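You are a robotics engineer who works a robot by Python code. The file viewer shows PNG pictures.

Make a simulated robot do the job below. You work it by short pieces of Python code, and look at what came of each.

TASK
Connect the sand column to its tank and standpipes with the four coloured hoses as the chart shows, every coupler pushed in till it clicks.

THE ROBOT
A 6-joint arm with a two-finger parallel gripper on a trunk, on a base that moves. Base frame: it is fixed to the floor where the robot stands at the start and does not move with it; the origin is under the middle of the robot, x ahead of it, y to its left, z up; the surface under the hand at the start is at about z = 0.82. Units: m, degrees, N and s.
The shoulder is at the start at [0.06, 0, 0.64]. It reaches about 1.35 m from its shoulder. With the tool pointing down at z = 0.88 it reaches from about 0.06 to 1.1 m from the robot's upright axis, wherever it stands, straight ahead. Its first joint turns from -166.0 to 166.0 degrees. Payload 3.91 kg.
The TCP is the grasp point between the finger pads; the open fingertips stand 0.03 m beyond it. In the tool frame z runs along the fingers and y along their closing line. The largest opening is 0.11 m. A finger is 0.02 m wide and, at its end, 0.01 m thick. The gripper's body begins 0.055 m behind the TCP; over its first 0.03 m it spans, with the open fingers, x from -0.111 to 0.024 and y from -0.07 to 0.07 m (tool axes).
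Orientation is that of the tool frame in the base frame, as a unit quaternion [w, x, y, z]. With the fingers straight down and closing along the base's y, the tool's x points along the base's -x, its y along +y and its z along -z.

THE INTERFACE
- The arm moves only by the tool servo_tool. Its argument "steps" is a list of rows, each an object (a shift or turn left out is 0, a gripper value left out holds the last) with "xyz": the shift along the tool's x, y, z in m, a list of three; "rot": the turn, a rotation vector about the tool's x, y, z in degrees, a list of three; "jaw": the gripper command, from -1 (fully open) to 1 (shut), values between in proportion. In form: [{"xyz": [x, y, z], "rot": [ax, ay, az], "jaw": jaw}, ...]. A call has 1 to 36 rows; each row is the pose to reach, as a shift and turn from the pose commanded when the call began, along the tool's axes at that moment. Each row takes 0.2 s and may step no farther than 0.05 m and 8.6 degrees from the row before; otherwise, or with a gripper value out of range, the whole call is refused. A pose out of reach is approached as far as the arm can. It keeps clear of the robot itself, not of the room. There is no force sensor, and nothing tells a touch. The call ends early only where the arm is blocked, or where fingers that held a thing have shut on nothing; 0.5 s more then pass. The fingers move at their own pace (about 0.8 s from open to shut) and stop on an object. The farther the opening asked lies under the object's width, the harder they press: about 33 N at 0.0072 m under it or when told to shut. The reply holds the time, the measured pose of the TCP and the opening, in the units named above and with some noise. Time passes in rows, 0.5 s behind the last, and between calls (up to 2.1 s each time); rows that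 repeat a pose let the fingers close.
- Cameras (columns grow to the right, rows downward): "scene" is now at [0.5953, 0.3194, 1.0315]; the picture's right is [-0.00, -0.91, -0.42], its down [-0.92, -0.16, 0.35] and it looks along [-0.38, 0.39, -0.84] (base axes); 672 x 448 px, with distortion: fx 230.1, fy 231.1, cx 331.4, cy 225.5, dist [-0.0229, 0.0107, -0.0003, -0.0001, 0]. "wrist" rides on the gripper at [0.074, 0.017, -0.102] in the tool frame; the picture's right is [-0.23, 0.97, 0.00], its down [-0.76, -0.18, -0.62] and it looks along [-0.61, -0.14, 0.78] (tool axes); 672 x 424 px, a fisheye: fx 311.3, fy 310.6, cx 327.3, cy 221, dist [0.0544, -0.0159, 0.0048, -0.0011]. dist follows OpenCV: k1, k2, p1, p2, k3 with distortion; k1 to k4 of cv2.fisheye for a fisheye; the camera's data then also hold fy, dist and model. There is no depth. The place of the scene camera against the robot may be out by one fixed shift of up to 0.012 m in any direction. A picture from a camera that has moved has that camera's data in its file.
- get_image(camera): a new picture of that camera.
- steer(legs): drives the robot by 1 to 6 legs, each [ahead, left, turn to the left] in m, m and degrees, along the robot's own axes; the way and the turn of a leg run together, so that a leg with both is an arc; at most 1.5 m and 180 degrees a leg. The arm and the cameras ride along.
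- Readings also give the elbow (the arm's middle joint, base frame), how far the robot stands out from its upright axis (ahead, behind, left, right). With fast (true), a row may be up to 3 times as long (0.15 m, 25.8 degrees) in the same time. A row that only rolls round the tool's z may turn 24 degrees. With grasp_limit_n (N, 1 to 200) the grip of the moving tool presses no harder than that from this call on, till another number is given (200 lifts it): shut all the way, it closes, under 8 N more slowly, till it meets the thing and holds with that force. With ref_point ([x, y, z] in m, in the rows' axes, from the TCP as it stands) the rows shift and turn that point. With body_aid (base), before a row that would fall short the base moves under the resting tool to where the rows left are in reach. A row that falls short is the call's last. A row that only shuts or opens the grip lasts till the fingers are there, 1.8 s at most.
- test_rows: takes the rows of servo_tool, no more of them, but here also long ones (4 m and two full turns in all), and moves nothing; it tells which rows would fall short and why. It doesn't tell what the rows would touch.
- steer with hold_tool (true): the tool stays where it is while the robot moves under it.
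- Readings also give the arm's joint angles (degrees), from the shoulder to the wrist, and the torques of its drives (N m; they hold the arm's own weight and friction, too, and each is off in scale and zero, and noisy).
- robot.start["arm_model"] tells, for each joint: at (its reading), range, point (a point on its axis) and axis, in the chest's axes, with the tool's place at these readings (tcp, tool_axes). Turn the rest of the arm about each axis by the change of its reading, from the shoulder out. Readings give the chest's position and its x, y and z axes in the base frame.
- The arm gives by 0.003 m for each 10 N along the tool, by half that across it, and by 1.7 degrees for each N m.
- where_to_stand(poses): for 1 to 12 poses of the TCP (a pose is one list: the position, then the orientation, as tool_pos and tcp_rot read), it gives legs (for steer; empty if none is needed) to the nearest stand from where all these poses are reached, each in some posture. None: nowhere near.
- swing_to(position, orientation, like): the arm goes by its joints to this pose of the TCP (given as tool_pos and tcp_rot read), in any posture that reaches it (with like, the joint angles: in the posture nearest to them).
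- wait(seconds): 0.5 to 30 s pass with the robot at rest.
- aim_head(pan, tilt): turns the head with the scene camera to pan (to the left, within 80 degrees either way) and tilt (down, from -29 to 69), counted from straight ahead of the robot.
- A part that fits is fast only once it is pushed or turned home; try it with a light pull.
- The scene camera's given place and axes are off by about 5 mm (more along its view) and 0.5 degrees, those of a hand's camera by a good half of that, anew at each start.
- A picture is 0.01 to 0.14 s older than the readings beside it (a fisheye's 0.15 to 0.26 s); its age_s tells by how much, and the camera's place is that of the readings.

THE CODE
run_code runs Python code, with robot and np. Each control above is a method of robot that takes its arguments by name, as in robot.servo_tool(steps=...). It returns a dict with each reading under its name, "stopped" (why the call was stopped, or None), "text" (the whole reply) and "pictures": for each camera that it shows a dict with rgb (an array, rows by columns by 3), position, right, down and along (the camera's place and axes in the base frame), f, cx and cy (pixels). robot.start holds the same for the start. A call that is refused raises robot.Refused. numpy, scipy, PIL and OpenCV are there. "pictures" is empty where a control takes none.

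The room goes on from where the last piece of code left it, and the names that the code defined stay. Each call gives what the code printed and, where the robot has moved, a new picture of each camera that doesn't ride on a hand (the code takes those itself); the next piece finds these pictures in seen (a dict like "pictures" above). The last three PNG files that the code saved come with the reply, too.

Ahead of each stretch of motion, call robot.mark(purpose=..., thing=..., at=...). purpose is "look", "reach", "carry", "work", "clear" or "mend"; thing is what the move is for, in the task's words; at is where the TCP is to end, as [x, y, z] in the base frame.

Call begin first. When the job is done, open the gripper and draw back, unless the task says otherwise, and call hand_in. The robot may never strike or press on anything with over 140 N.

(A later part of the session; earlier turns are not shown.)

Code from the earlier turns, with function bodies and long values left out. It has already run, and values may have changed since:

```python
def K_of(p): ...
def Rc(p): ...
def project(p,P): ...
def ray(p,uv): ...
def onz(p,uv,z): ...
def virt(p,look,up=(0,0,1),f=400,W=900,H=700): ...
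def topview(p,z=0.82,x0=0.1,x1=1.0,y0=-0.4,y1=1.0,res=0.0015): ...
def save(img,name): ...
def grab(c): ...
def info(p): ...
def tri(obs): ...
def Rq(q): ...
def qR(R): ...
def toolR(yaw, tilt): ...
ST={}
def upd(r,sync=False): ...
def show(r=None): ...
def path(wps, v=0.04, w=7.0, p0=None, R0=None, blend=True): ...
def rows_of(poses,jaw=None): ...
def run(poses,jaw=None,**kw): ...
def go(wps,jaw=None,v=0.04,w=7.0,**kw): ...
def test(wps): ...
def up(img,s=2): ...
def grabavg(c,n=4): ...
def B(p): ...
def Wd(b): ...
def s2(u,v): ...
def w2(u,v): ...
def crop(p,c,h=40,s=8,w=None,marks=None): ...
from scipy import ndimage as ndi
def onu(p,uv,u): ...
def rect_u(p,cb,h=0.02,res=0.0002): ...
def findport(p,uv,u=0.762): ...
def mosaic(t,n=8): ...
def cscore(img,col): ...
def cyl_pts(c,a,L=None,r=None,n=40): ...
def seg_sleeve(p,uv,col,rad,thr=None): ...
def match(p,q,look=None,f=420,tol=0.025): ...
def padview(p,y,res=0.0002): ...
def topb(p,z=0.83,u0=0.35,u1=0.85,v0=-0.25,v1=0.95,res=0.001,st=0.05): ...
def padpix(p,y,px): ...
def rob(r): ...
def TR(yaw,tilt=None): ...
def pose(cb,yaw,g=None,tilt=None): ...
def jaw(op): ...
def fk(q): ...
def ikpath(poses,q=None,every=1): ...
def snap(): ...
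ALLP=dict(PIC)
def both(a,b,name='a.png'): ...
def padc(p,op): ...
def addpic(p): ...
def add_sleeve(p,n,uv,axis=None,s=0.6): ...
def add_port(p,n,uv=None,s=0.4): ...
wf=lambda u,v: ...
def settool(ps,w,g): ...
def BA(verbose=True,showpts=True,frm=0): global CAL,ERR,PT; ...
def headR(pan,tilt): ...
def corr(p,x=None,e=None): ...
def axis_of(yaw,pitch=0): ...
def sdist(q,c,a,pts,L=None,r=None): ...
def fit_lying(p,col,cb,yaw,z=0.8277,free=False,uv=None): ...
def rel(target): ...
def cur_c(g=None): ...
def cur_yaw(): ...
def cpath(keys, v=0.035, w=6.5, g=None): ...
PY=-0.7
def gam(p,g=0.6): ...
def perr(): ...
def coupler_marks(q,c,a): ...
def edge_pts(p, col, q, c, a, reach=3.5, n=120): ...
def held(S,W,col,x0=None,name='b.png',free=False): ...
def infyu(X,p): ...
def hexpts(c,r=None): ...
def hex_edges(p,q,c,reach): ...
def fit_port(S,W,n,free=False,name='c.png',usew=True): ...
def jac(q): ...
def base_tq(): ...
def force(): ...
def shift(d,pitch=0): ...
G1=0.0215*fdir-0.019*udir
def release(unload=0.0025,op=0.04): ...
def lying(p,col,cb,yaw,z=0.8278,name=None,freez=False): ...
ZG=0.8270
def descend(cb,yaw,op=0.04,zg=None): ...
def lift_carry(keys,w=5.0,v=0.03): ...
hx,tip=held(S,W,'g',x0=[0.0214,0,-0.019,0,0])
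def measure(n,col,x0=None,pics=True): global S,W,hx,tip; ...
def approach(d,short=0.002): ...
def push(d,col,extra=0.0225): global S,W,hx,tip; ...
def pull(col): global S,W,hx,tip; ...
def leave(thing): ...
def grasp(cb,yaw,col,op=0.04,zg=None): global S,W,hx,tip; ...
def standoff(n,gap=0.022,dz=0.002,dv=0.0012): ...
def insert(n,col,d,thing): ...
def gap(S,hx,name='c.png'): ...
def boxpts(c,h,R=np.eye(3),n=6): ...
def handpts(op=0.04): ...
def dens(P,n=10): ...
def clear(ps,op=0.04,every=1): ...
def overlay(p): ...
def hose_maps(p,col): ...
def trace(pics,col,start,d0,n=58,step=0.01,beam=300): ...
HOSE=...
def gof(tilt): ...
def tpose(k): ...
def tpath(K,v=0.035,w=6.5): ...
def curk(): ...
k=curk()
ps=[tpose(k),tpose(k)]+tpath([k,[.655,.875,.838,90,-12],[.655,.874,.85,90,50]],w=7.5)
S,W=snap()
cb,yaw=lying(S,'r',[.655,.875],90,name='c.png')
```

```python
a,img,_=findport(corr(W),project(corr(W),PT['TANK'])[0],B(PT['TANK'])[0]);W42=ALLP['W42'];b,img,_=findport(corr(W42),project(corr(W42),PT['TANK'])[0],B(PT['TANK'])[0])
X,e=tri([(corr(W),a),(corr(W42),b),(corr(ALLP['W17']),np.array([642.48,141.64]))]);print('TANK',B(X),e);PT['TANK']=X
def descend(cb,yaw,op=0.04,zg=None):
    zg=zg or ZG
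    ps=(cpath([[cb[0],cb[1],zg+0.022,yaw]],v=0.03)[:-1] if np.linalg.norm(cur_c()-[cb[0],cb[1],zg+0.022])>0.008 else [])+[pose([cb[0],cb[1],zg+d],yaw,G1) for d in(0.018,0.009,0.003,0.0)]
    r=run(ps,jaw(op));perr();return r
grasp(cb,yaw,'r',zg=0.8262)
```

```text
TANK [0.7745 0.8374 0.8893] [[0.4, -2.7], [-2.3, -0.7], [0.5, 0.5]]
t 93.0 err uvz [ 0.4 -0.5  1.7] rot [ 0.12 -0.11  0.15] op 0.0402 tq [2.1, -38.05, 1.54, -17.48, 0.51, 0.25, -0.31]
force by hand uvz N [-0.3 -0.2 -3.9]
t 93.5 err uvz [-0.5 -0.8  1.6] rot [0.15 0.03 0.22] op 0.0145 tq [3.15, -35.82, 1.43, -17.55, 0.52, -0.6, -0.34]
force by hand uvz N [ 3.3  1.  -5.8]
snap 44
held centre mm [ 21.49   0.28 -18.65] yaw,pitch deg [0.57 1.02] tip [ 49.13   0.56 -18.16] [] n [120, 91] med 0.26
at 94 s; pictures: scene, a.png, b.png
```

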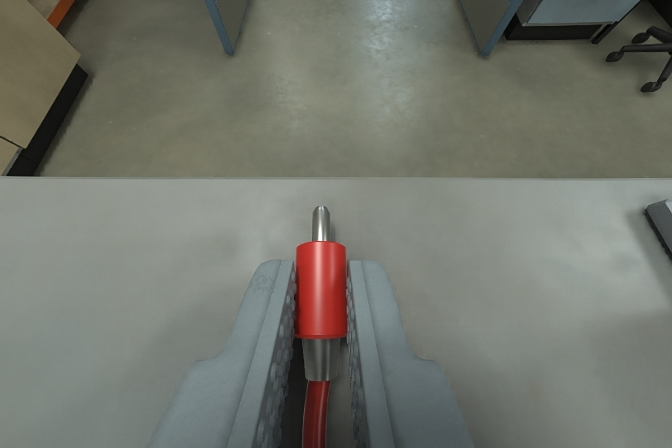

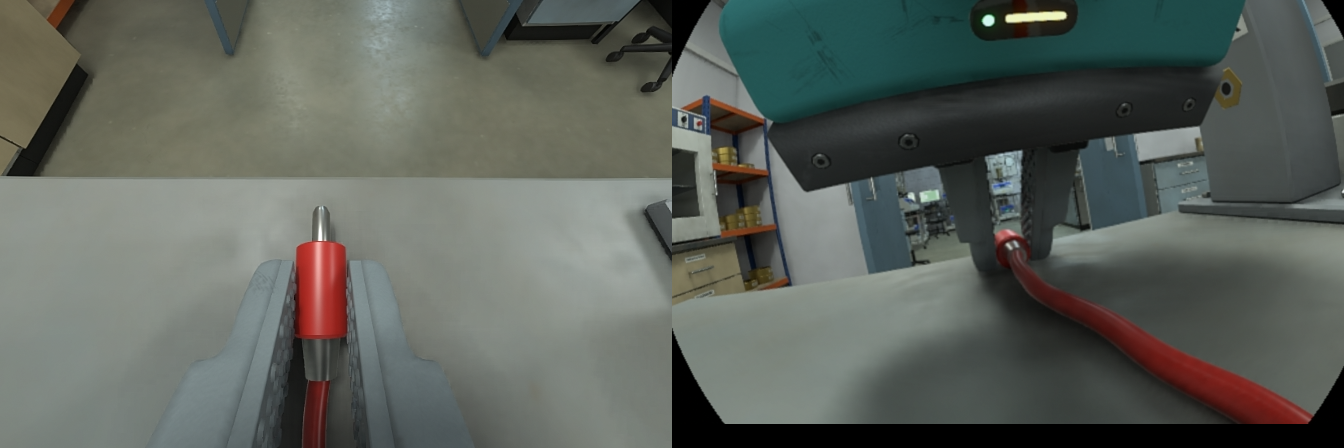

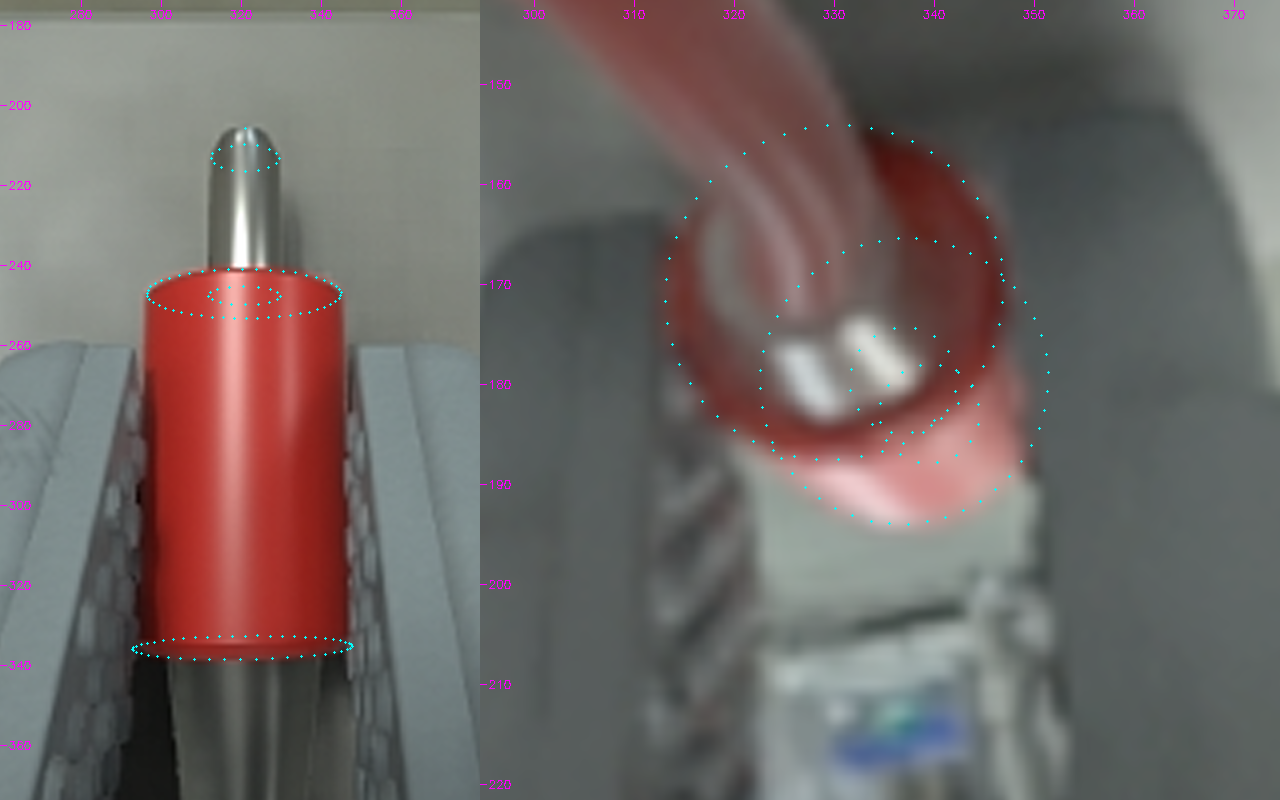

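```python
ps=lift_carry([[0.652,0.872,0.96,62],[0.66,0.80,1.028,18],[0.69,0.64,1.032,PY],standoff('TOP',gap=0.028)]);ikpath(ps,every=4);clear(ps,0.015,4)
robot.mark(purpose='carry',thing='red hose coupler to TOP',at=ps[-1][0].tolist())
r=run(ps);perr()
d=measure('TOP','r');both(S,W)
```

```text
0 [-26.  16. 102.  59.  52. -97.] tcp [0.654 0.853 0.848] wrist [0.65 0.7  0.98] elbow [0.2  0.47 1.2 ]
4 [-27.  13. 101.  57.  49. -89.] tcp [0.651 0.853 0.893] wrist [0.63 0.7  1.02] elbow [0.17 0.46 1.21]
8 [-31.   7. 100.  45.  37. -62.] tcp [0.643 0.853 0.973] wrist [0.57 0.71 1.11] elbow [0.11 0.44 1.22]
12 [-34.   3. 100.  17.  28. -22.] tcp [0.638 0.844 1.014] wrist [0.53 0.73 1.15] elbow [0.08 0.43 1.23]
16 [-37.   1. 100. -17.  31.  22.] tcp [0.638 0.813 1.042] wrist [0.5  0.74 1.17] elbow [0.06 0.42 1.23]
20 [-35.  -1. 101. -35.  39.  47.] tcp [0.648 0.738 1.05 ] wrist [0.49 0.72 1.18] elbow [0.05 0.4  1.23]
24 [-27.  -3. 103. -34.  38.  46.] tcp [0.672 0.629 1.051] wrist [0.51 0.63 1.18] elbow [0.03 0.39 1.23]
27 [-20.  -3. 103. -28.  35.  37.] tcp [0.695 0.57  1.05 ] wrist [0.54 0.57 1.18] elbow [0.02 0.38 1.23]
0 umax 0.723 zmin 0.821 {'g': 0.108, 'y': 0.067} pipe 0.651
4 umax 0.717 zmin 0.866 {'g': 0.135, 'y': 0.1} pipe 0.654
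8 umax 0.702 zmin 0.947 {'g': 0.195, 'y': 0.161} pipe 0.721
12 umax 0.697 zmin 0.987 {'g': 0.243, 'y': 0.207} pipe 0.738
16 umax 0.690 zmin 1.015 {'g': 0.251, 'y': 0.211} pipe 0.754
20 umax 0.687 zmin 1.023 {'g': 0.208, 'y': 0.176} pipe 0.727
24 umax 0.706 zmin 1.024 {'g': 0.144, 'y': 0.086} pipe 0.635
27 umax 0.729 zmin 1.023 {'g': 0.134, 'y': 0.066} pipe 0.578
t 99.7 err uvz [-1.2 -0.6  0.8] rot [ 0.28 -0.11 -0.02] op 0.0145 tq [1.84, -23.3, 0.87, -21.7, -0.25, -0.9, -0.24]
snap 45
held centre mm [ 21.6    0.24 -18.65] yaw,pitch deg [0.51 0.45] tip [ 49.25   0.49 -18.43] [] n [115, 88] med 0.27
ring TOP [0.7708 0.5686 1.0319] in hand [ 76.52  -0.1  -18.9 ] [] [27, 9] 0.13
hole - tip mm [27.27 -0.59 -0.86]
at 100 s; pictures: scene, b.png, c.png, a.png
```

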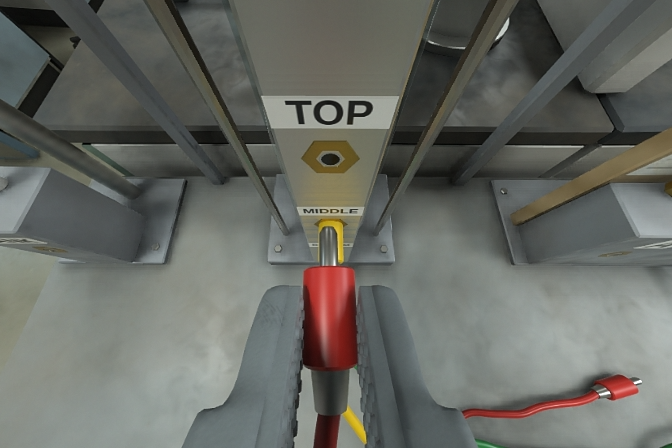

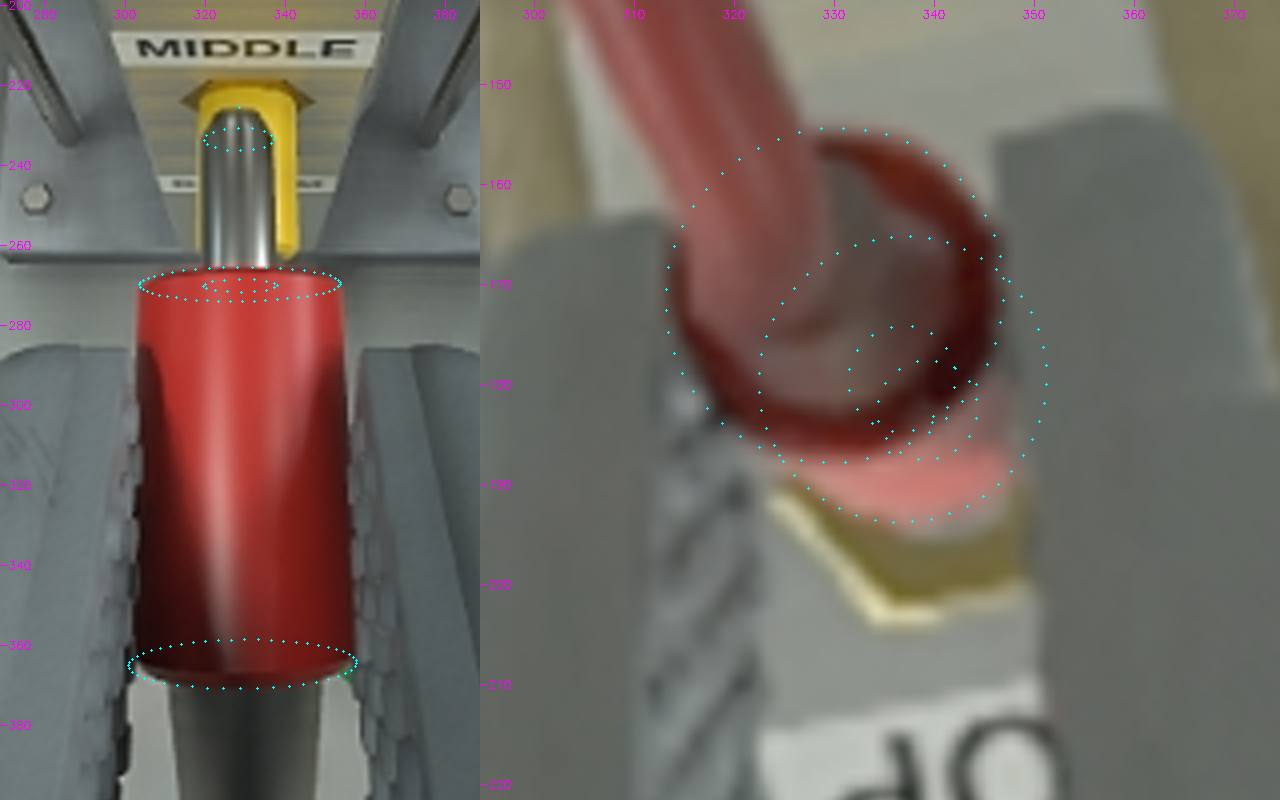

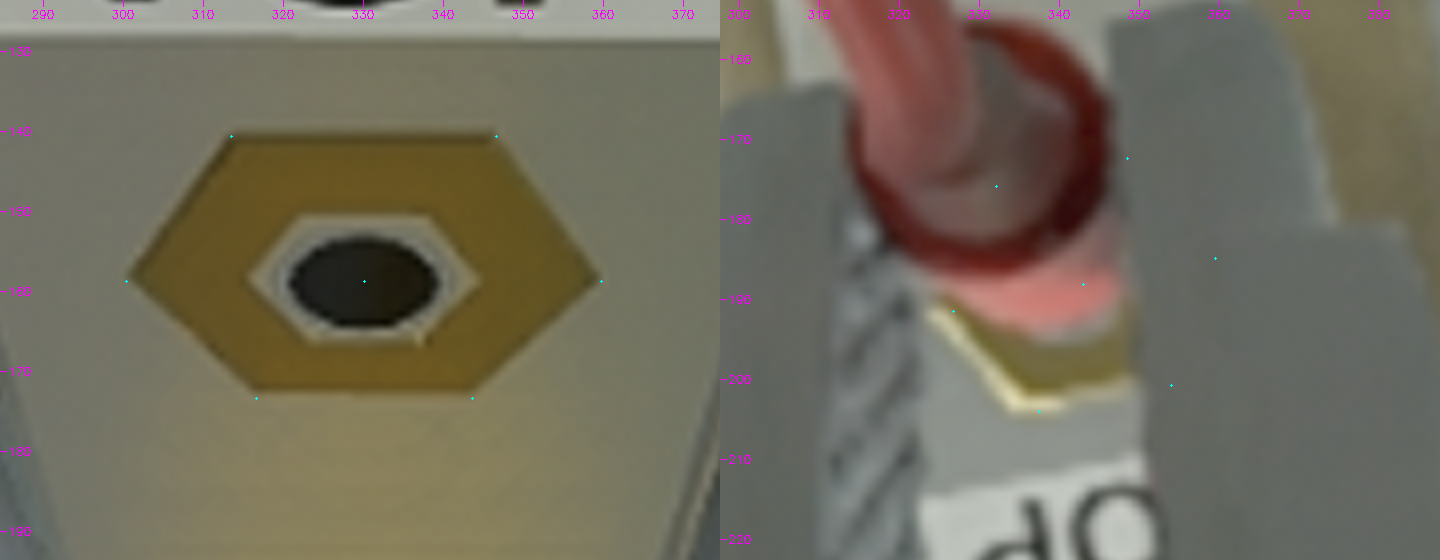

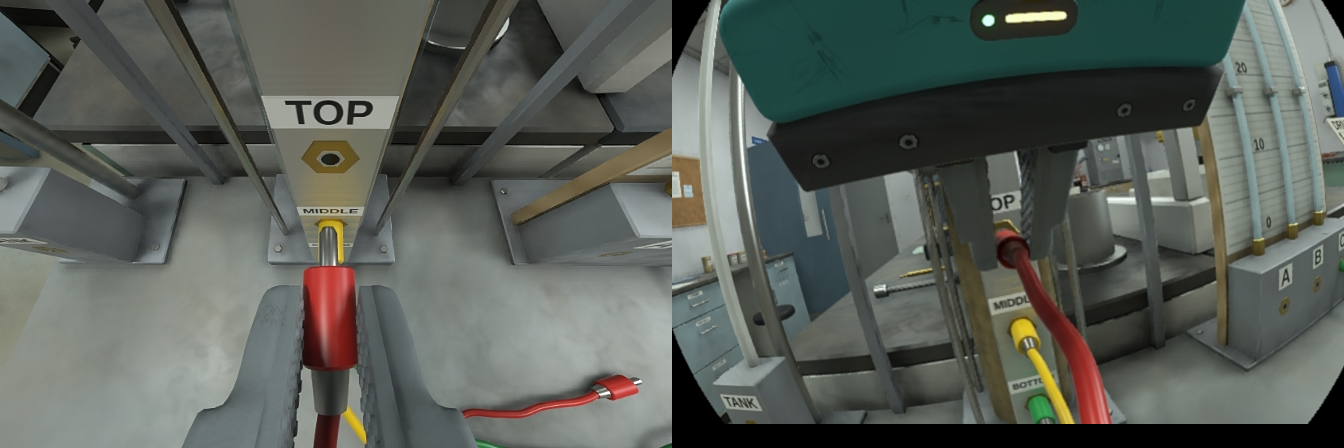

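```python
print('red free end',B(onz(corr(S),[617,387],0.8278)))
def hex_edges(p,q,c,reach):
    V=project(q,hexpts(c));cen=V.mean(0);out=[]
    t=np.arange(-reach,reach+.01,0.1)
    for k in range(6):
        a,b=V[k],V[(k+1)%6];n=np.array([b[1]-a[1],a[0]-b[0]]);n/=np.linalg.norm(n)
        if n@(a-cen)<0: n=-n
        if p['cam']=='wrist' and k not in(1,2): continue
        for s in np.linspace(0.15,0.85,10):
            P=a+(b-a)*s;XY=P+t[:,None]*n
            pr=np.stack([ndi.map_coordinates(p['rgb'][...,j].astype(float),[XY[:,1],XY[:,0]],order=1) for j in range(3)],-1)
            y=(pr[:,0]-pr[:,2])/(pr[:,0]+10);i0=y[:len(y)*3//4].argmax();hi=y[i0];lo=y[-6:].mean()
            if hi<0.3 or hi-lo<0.17 or abs(lo)>0.33 or hi>0.7: continue
            d=pr[:,0]-pr[:,2] if p['cam']=='wrist' else -pr[:,2]
            w=(d-d[-6:].mean())/(d[i0]-d[-6:].mean());j=np.where((w[:-1]>0.5)&(w[1:]<=0.5))[0]
            if len(j): j=j[-1];out.append(np.r_[P+n*(t[j]+0.1*(w[j]-0.5)/(w[j]-w[j+1])),k])
    return np.array(out).reshape(-1,3)
fit_port(ALLP['S29'],ALLP['W29'],'C',name=None)
d=fit_port(S,W,'TOP',name=None)-tip-[0,0,0.0004];print(d*1e3)
d=insert('TOP','r',d+[0,0,0.0004],'push red coupler into TOP')
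```

```text
red free end [[0.643  0.2784 0.8278]]
ring C [0.7663 0.134  0.8815] in hand [ 51.59  -0.11 -18.89] [] [60, 20] 0.2
ring TOP [0.771  0.5686 1.0319] in hand [ 76.76  -0.06 -18.9 ] [] [60, 18] 0.11
[27.5132 -0.5482 -0.8712]
t 100.9 err uvz [-0.3 -1.9  0.4] rot [ 0.28 -0.11 -0.02] op 0.0145 tq [1.79, -25.58, 1.15, -21.31, -0.28, -1.0, -0.3]
snap 46
held centre mm [ 21.68   0.2  -18.75] yaw,pitch deg [0.66 1.49] tip [ 49.32   0.52 -18.03] [] n [115, 71] med 0.3
ring TOP [0.7722 0.568  1.0307] in hand [ 51.58   1.21 -19.57] [] [57, 19] 0.17
hole - tip mm [ 2.26  0.69 -1.94]
not aligned
at 101 s; pictures: scene, b.png, c.png
```

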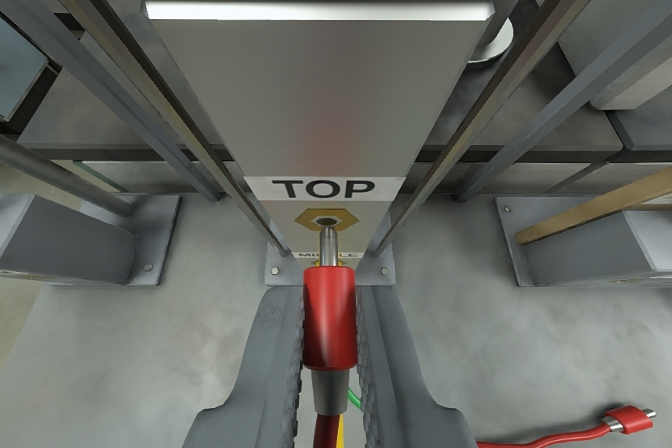

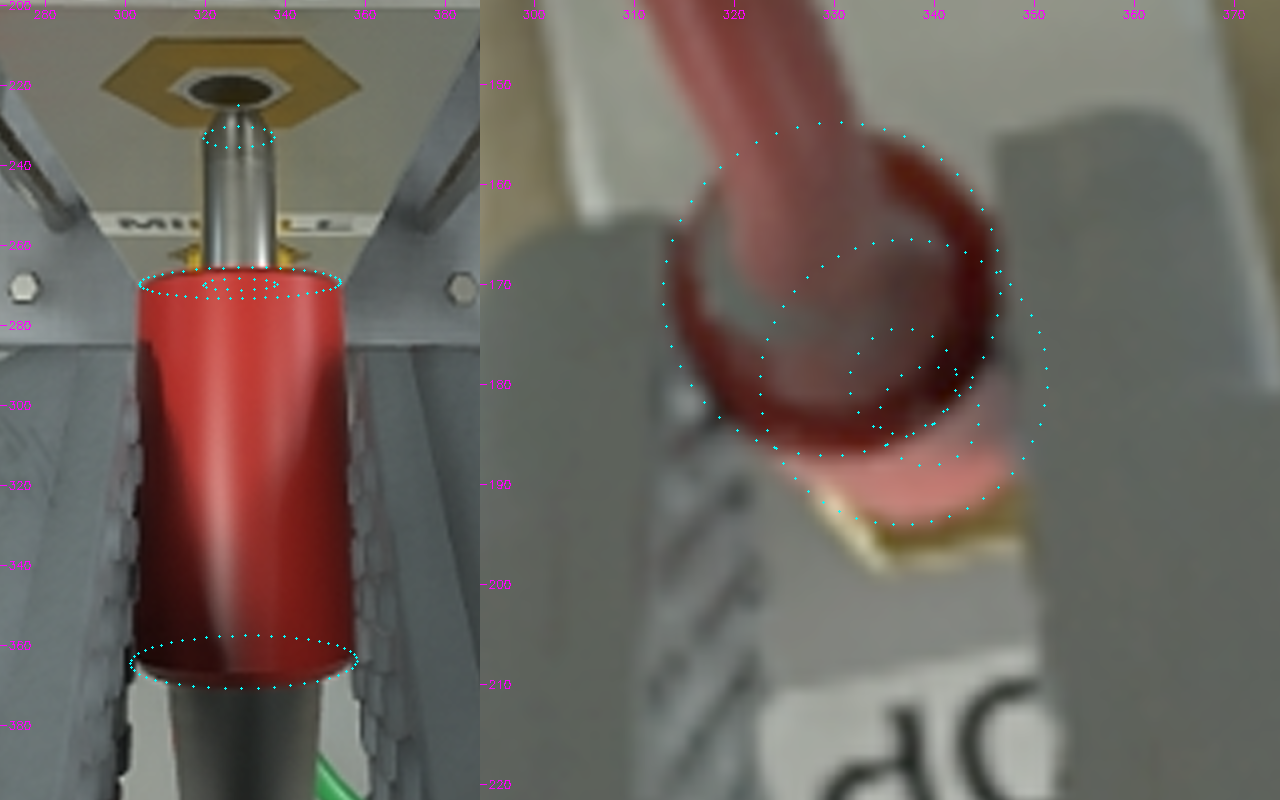

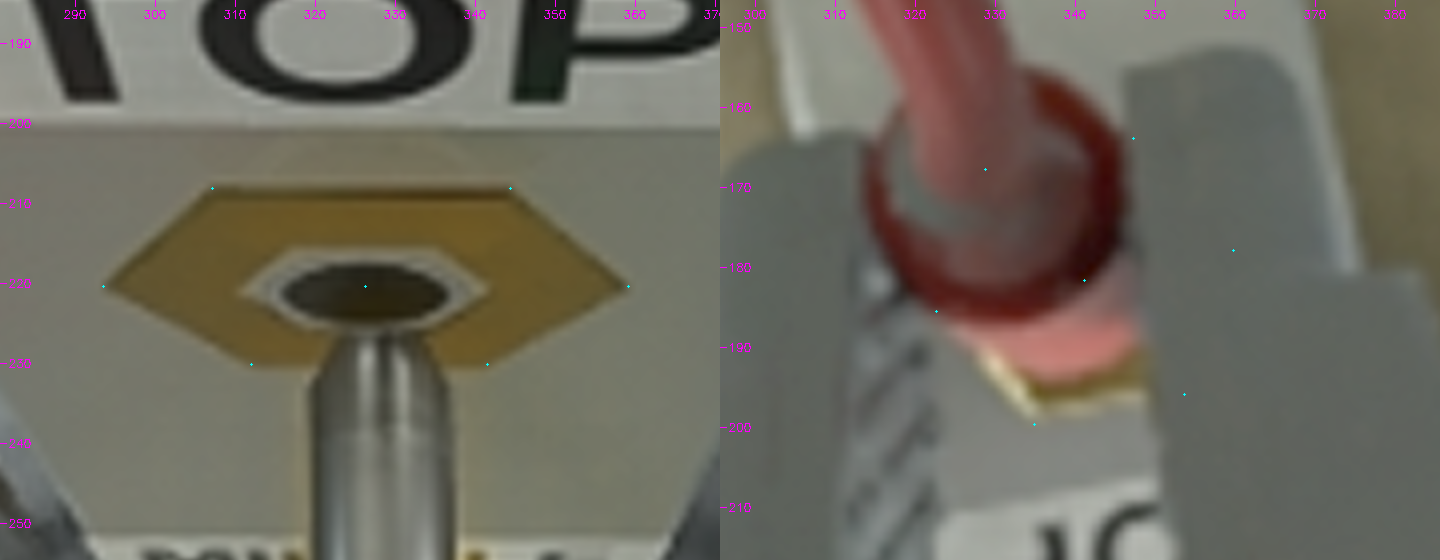

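```python
g,F=push(np.array([0.0023,0.0005,-0.0012]),'r')
if g<0.7 and F>17: pull('r')
```

```text
t 102.8 err uvz [-7.1 -1.3  2.5] rot [ 0.29  0.67 -0.17] op 0.0141 tq [5.36, -19.5, 1.32, -24.9, -1.32, -3.45, -0.2]
force by hand uvz N [20.3 -0.2 -0.4]
snap 47
held centre mm [ 21.65   0.13 -18.65] yaw,pitch deg [-0.18  2.  ] tip [ 49.28   0.05 -17.69] [] n [94, 65] med 0.22
gap mm [0.05 0.05]
t 104.0 err uvz [ 4.2 -1.8 -0.4] rot [ 0.4  -0.79  0.24] op 0.0141 tq [0.46, -27.92, 0.93, -16.31, 0.54, 1.14, -0.34]
force by hand uvz N [-11.6  -0.6  -4.4]
snap 48
held centre mm [ 21.55   0.12 -18.73] yaw,pitch deg [-0.34  1.3 ] tip [ 49.19  -0.05 -18.1 ] [] n [91, 68] med 0.21
gap mm [0.4  0.35]
at 104 s; pictures: scene, a.png, b.png
```

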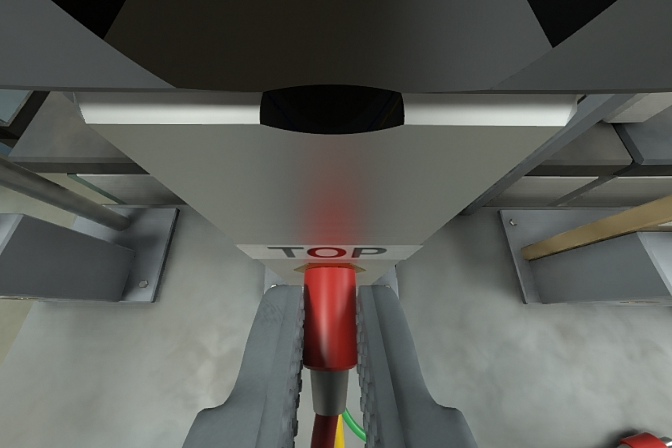

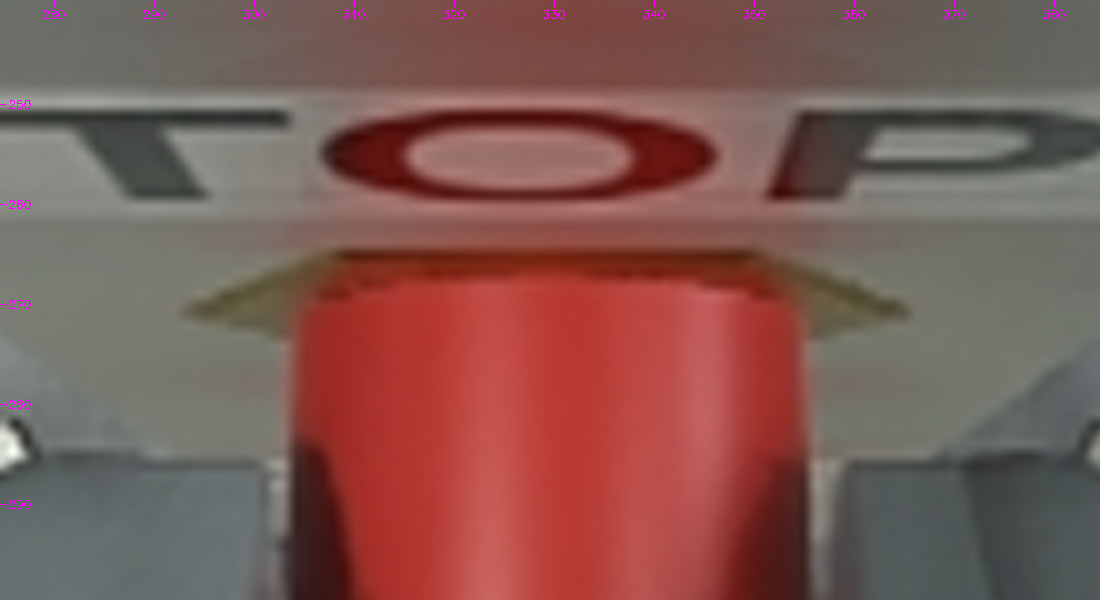

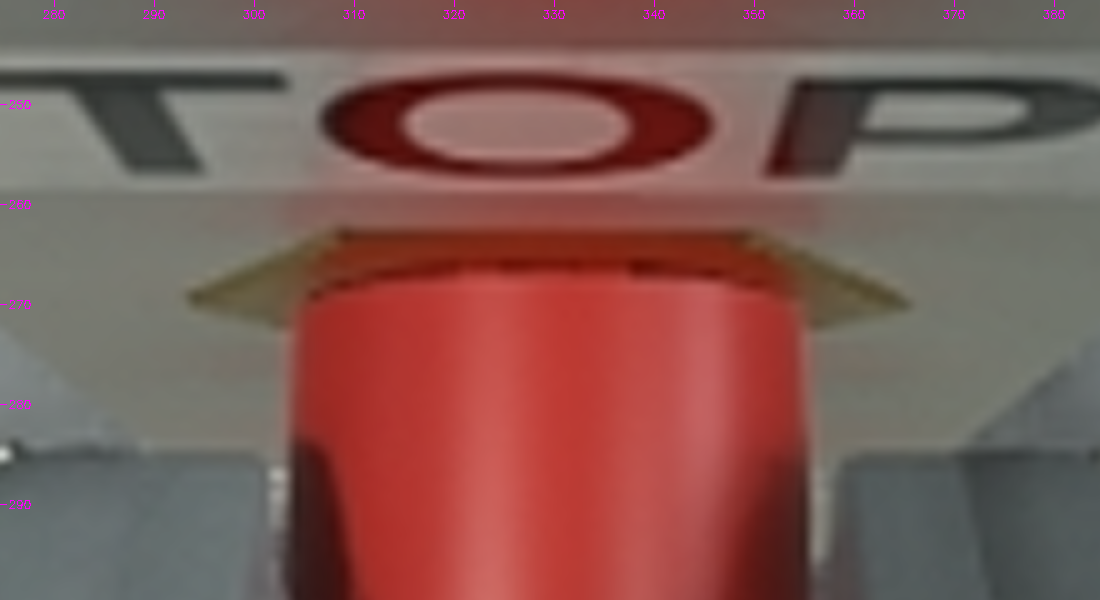

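```python
leave('red coupler in TOP');S,W=snap();Sa,Wa=S,W
ps=cpath([[0.69,0.54,1.07,-6],[0.60,0.39,1.05,-22]],v=0.04)
robot.mark(purpose='reach',thing='red hose, right coupler',at=pose([.643,.278,ZG],-78,G1)[0].tolist())
r=run(ps);perr()
S,W=snap();both(Sa,Wa,'a.png');both(overlay(S),overlay(W),'b.png');save(topb(S,0.825,.38,.8,-.05,.8,0.0008),'c.png')
```

```text
snap 49
t 108.0 err uvz [ 1.5 -2.8 -1. ] rot [ 0.29 -0.18  0.17] op 0.0401 tq [1.17, -9.12, 1.05, -21.13, -0.45, -0.72, -0.41]
snap 50
at 108 s; pictures: scene, a.png, b.png, c.png
```

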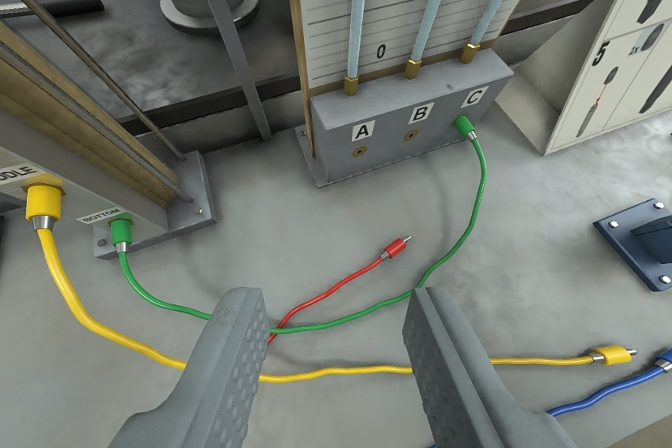

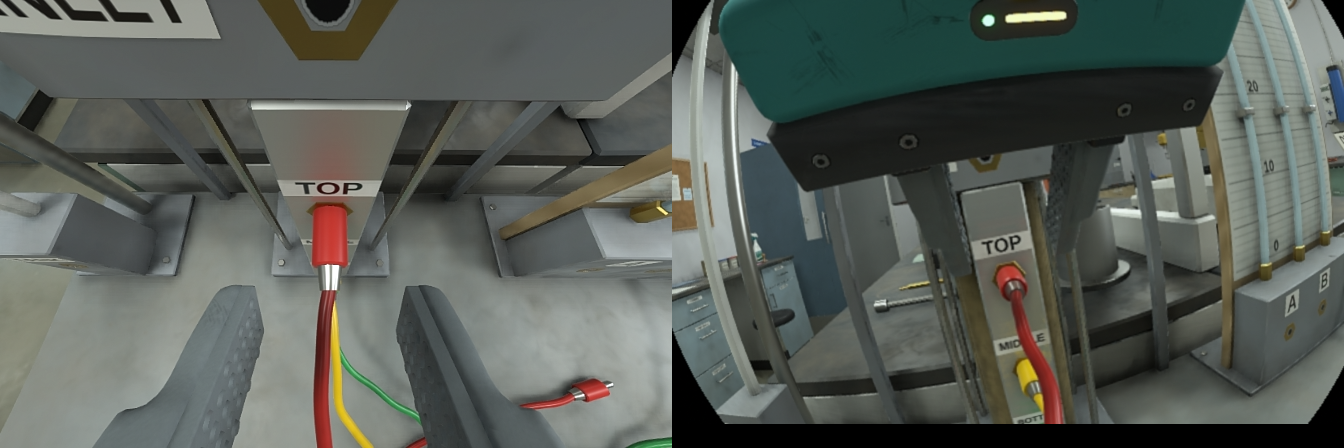

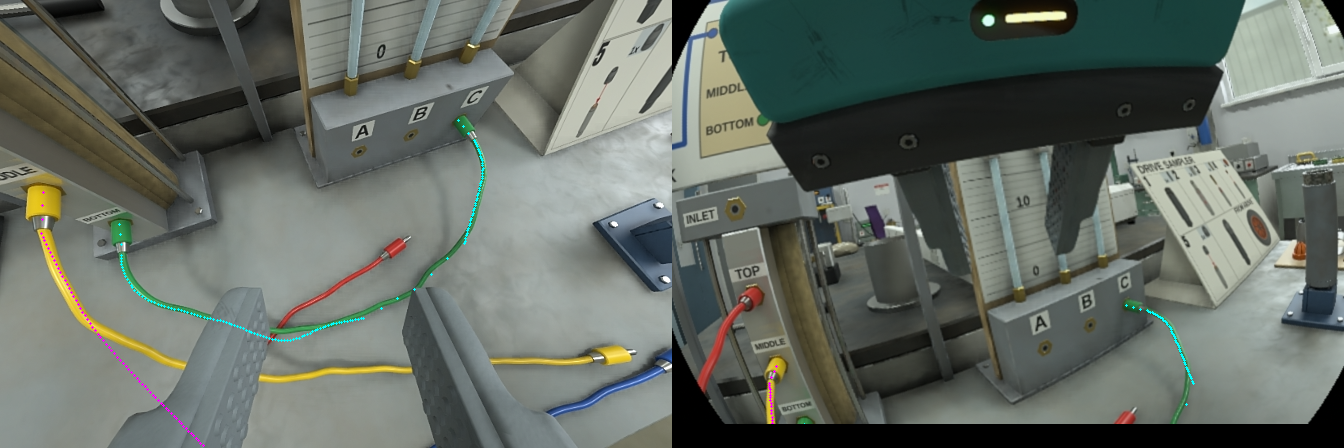

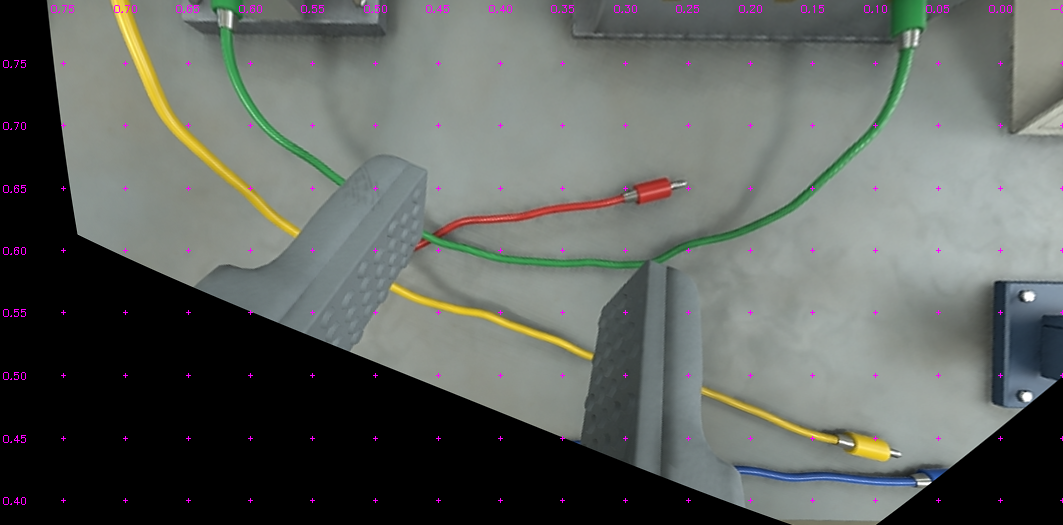

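```python
Y,vy=trace([S,W,Sa,Wa,ALLP['S40'],ALLP['W40']],'y',[.735,.569,.96],[-1,0,0],40);print(np.c_[Y[1:],vy][::3].round(3))
Rd,vr=trace([W,Sa,Wa],'r',[.735,.569,1.03],[-1,0,0],12);print(np.c_[Rd[1:],vr][::2].round(3))
HOSE['y']=np.vstack([[[.772,.569,.96]],Y]);HOSE['r']=np.vstack([[[.772,.569,1.03]],Rd,[[.57,.57,.90],[.56,.52,.845]]])
cb,yaw=lying(S,'r',[.647,.278],-77)
for y in(-77,-87): clear([pose([cb[0],cb[1],ZG],y,G1)])
ps=cpath([[0.625,0.30,1.0,-58],[cb[0],cb[1]-0.004,0.875,-87]],v=0.035);clear(ps,every=2)
both(overlay(S),overlay(W),'b.png')
```

```text
[[0.725 0.566 0.959 4.   ]
 [0.698 0.565 0.947 4.   ]
 [0.671 0.564 0.934 2.   ]
 [0.648 0.554 0.918 2.   ]
 [0.627 0.538 0.904 2.   ]
 [0.608 0.518 0.892 1.   ]
 [0.595 0.493 0.883 1.   ]
 [0.586 0.465 0.88  1.   ]
 [0.576 0.436 0.877 1.   ]
 [0.567 0.408 0.875 1.   ]
 [0.557 0.38  0.872 1.   ]
 [0.547 0.352 0.869 1.   ]
 [0.538 0.323 0.866 1.   ]
 [0.53  0.294 0.864 1.   ]]
[[0.725 0.57  1.028 3.   ]
 [0.706 0.572 1.024 3.   ]
 [0.687 0.572 1.019 3.   ]
 [0.667 0.572 1.014 2.   ]
 [0.648 0.572 1.009 1.   ]
 [0.629 0.566 1.01  1.   ]]
lying r [0.647  0.2804 0.8278] yaw,pitch [-76.4   0. ] 117 0.06 in hand [ 103.2  -83.7 -239.8]
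0 umax 0.704 zmin 0.819 {'g': 0.003, 'y': 0.006, 'r': 0.035} pipe 0.288
0 umax 0.714 zmin 0.819 {'g': 0.012, 'y': 0.013, 'r': 0.035} pipe 0.295
0 umax 0.633 zmin 1.042 {'g': 0.199, 'y': 0.17, 'r': 0.127} pipe 0.378
2 umax 0.648 zmin 1.033 {'g': 0.205, 'y': 0.171, 'r': 0.133} pipe 0.344
4 umax 0.664 zmin 1.012 {'g': 0.188, 'y': 0.154, 'r': 0.107} pipe 0.318
6 umax 0.677 zmin 0.985 {'g': 0.155, 'y': 0.121, 'r': 0.085} pipe 0.304
8 umax 0.690 zmin 0.938 {'g': 0.102, 'y': 0.069, 'r': 0.082} pipe 0.286
10 umax 0.710 zmin 0.880 {'g': 0.04, 'y': 0.035, 'r': 0.045} pipe 0.290
11 umax 0.714 zmin 0.867 {'g': 0.03, 'y': 0.041, 'r': 0.038} pipe 0.291
at 108 s; pictures: b.png
```

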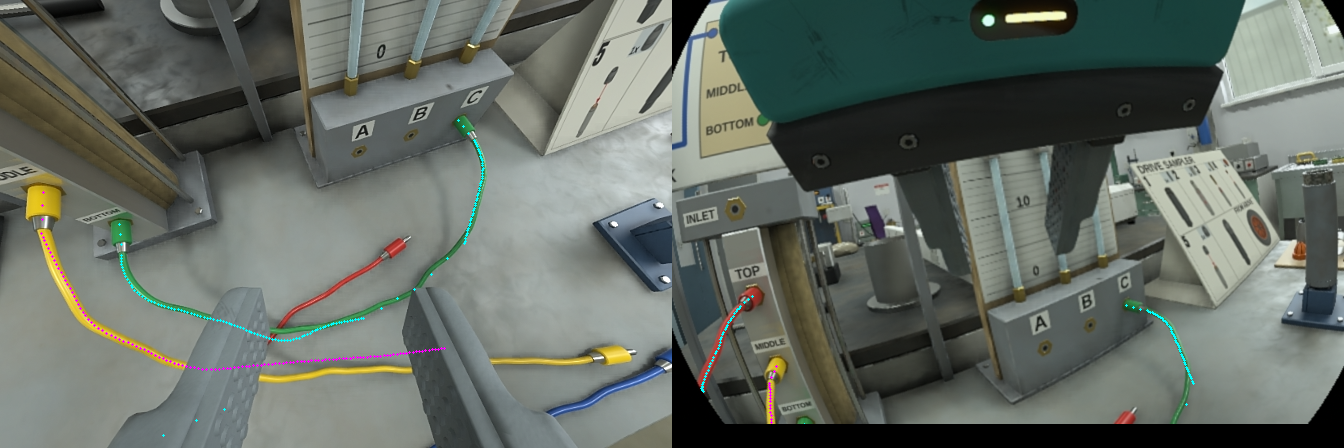

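```python
r=run(ps);perr()
S,W=snap();both(S,W,'a.png');cb,yaw=lying(S,'r',cb,yaw,name='c.png');lying(S,'r',cb,yaw,freez=True)
```

```text
t 111.1 err uvz [1.2 0.1 0.7] rot [ 0.32 -0.26  0.25] op 0.0401 tq [1.22, -30.9, 0.67, -19.24, -0.75, 0.58, -0.36]
snap 51
lying r [0.6463 0.2822 0.8278] yaw,pitch [-76.2   0. ] 120 0.13 in hand [ 16.1  -2.  -66.8]
lying r [0.6464 0.2821 0.8284] yaw,pitch [-76.2   1.1] 120 0.11 in hand [ 16.2  -2.  -66.2]
at 111 s; pictures: scene, a.png, c.png
```

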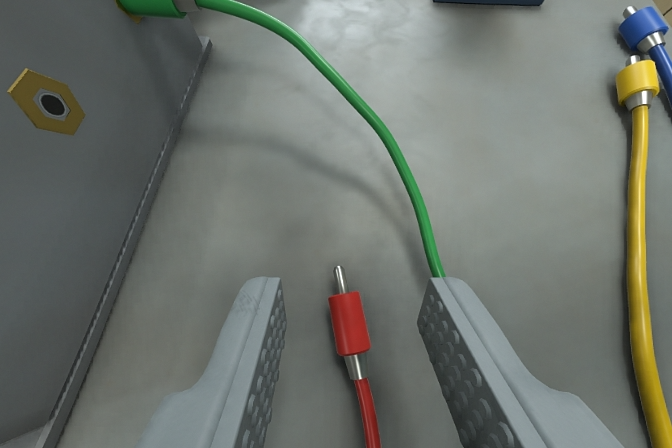

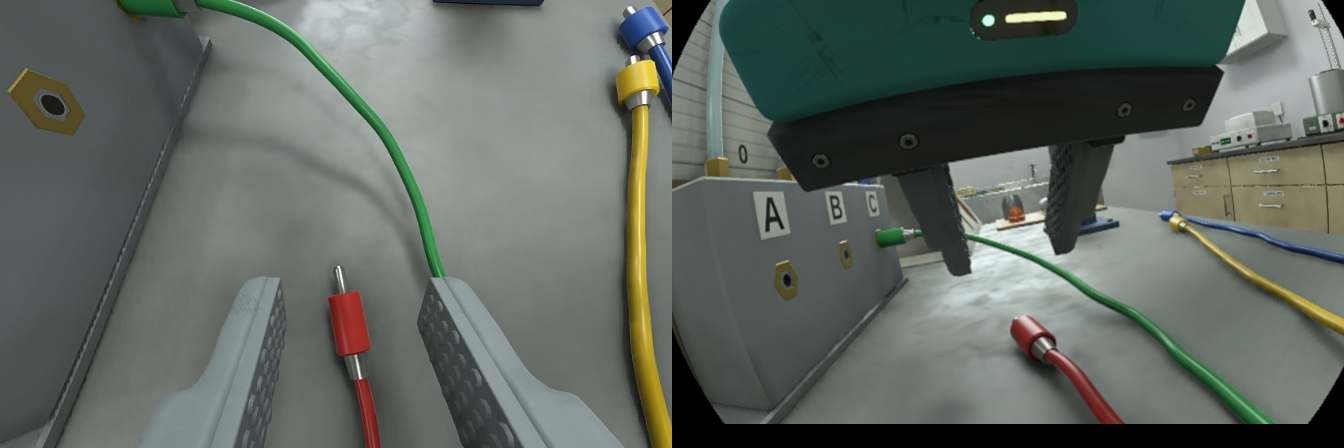

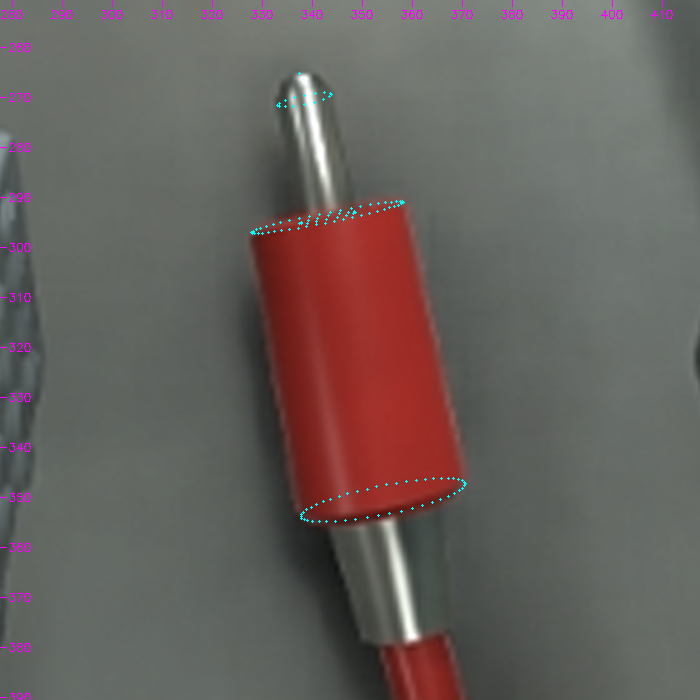

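```python
grasp(cb-[0.001,0,0],-86,'r',op=0.036)
```

```text
t 112.7 err uvz [ 1.3 -0.7  2. ] rot [ 0.13 -0.1   0.13] op 0.036 tq [0.38, -27.97, 0.95, -15.05, 0.29, 0.35, -0.18]
force by hand uvz N [-1.2  0.5 -6.2]
t 113.2 err uvz [-0.1 -0.2  0.7] rot [-0.06  0.08 -0.14] op 0.0148 tq [0.54, -25.5, 1.26, -16.43, -0.12, -1.04, -0.29]
force by hand uvz N [ 5.  -0.6 -8.6]
snap 52
held centre mm [ 23.58  -0.48 -22.04] yaw,pitch deg [-0.79  2.32] tip [ 51.2   -0.86 -20.92] [] n [61, 28] med 0.17
at 113 s; pictures: scene, a.png, b.png
```

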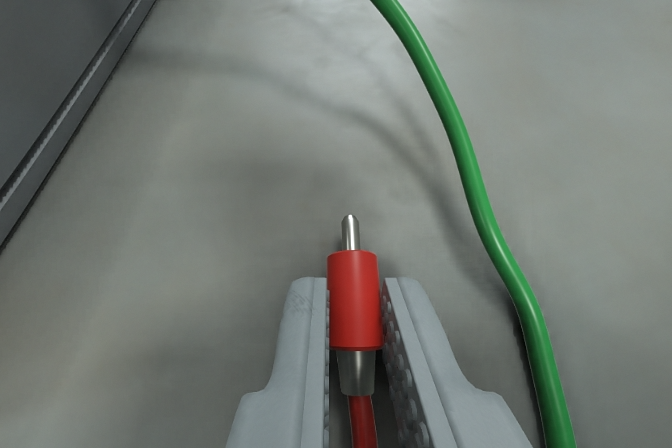

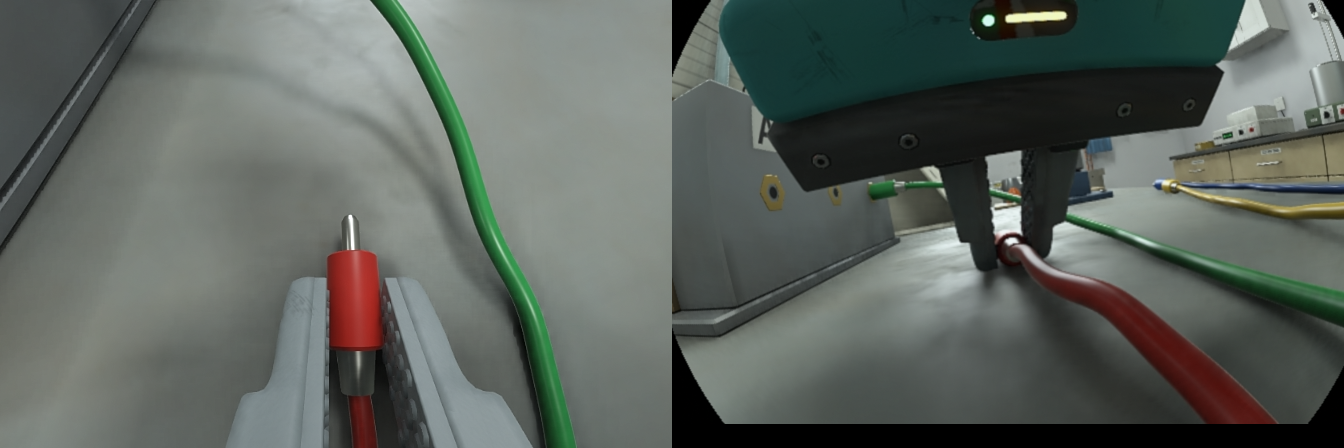

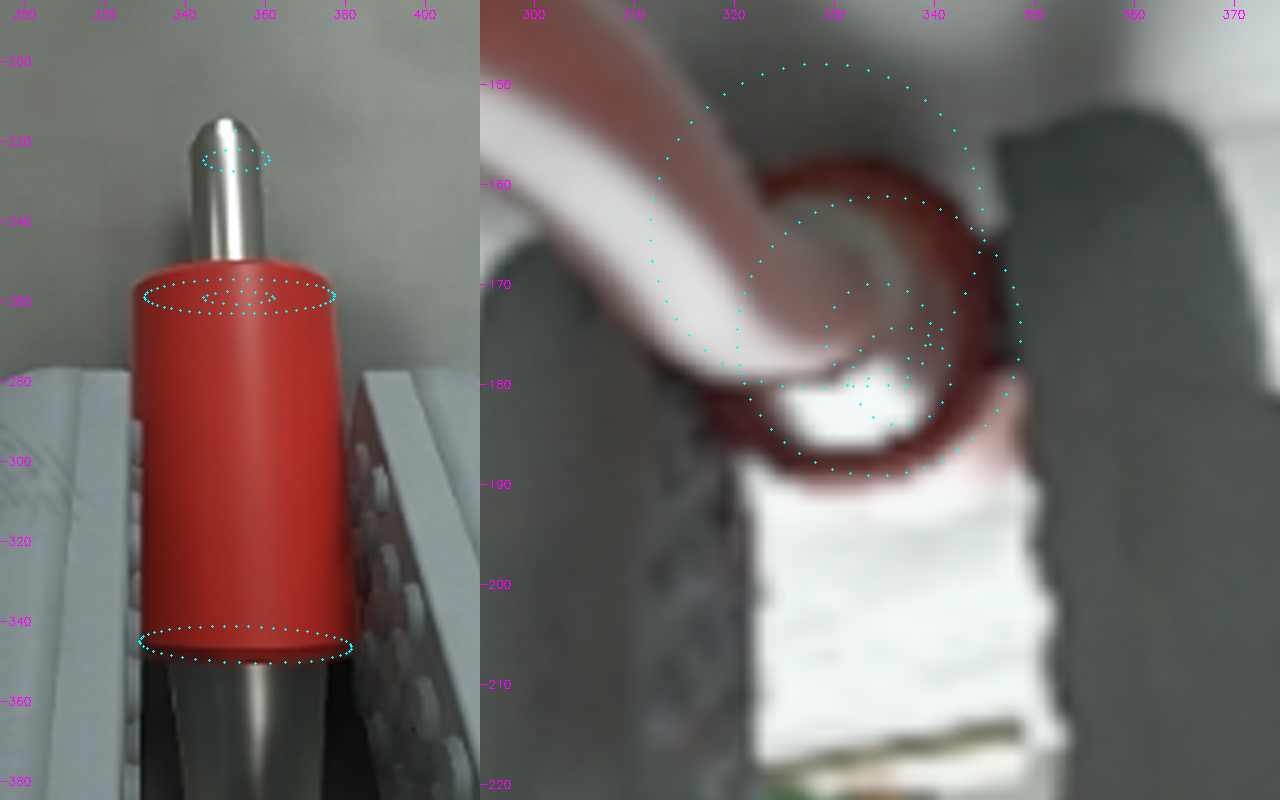

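```python
hx=np.array([0.0243,0,-0.0183,0,-0.05]);tip=np.array([0.052,0,-0.0195])
ps=lift_carry([[0.652,0.283,0.885,-74],[0.675,0.284,0.89,-30],standoff('A',gap=0.025)]);ikpath(ps,every=3);clear(ps,0.015,3)
robot.mark(purpose='carry',thing='red hose coupler to standpipe A',at=ps[-1][0].tolist())
r=run(ps);perr()
d=measure('A','r');both(S,W)
```

```text
0 [ -8.   8. 112. -53.  73. 116.] tcp [0.643 0.304 0.849] wrist [0.63 0.46 0.98] elbow [0.14 0.4  1.22]
3 [ -8.   7. 111. -53.  73. 113.] tcp [0.643 0.304 0.872] wrist [0.63 0.46 1.  ] elbow [0.13 0.39 1.22]
6 [ -7.   3. 113. -56.  65. 103.] tcp [0.647 0.303 0.905] wrist [0.59 0.45 1.04] elbow [0.08 0.39 1.23]
9 [ -5.  -1. 116. -58.  52.  94.] tcp [0.649 0.301 0.908] wrist [0.56 0.43 1.04] elbow [0.05 0.38 1.23]
12 [ -2.  -4. 119. -57.  39.  82.] tcp [0.652 0.298 0.909] wrist [0.53 0.4  1.04] elbow [0.02 0.38 1.23]
15 [  2.  -5. 121. -49.  25.  62.] tcp [0.659 0.294 0.909] wrist [0.52 0.36 1.04] elbow [0.   0.38 1.23]
18 [  7.  -4. 120. -15.  15.  18.] tcp [0.677 0.289 0.905] wrist [0.52 0.32 1.04] elbow [0.01 0.38 1.23]
21 [ 10.  -2. 119.  27.  16. -32.] tcp [0.695 0.285 0.901] wrist [0.54 0.29 1.03] elbow [0.03 0.37 1.23]
0 umax 0.711 zmin 0.822 {'g': 0.008, 'y': 0.01, 'r': 0.033} pipe 0.296
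3 umax 0.710 zmin 0.845 {'g': 0.007, 'y': 0.026, 'r': 0.031} pipe 0.295
6 umax 0.706 zmin 0.878 {'g': 0.043, 'y': 0.009, 'r': 0.038} pipe 0.288
9 umax 0.709 zmin 0.881 {'g': 0.052, 'y': 0.014, 'r': 0.082} pipe 0.284
12 umax 0.710 zmin 0.882 {'g': 0.064, 'y': 0.02, 'r': 0.097} pipe 0.283
15 umax 0.711 zmin 0.882 {'g': 0.076, 'y': 0.023, 'r': 0.12} pipe 0.274
18 umax 0.720 zmin 0.878 {'g': 0.073, 'y': 0.022, 'r': 0.153} pipe 0.263
21 umax 0.729 zmin 0.874 {'g': 0.063, 'y': 0.022, 'r': 0.181} pipe 0.241
t 118.5 err uvz [ 0.6 -1.5  0.2] rot [ 0.03 -0.05 -0.01] op 0.0148 tq [1.48, -23.41, 0.56, -19.95, 0.19, -0.9, -0.16]
snap 53
held centre mm [ 23.46  -0.02 -18.34] yaw,pitch deg [-0.14 -1.7 ] tip [ 51.1   -0.09 -19.16] [] n [120, 82] med 0.25
ring A [0.768  0.284  0.8821] in hand [ 72.69   1.67 -18.8 ] [] [60, 17] 0.13
hole - tip mm [21.59  1.75 -0.05]
at 118 s; pictures: scene, b.png, c.png, a.png
```

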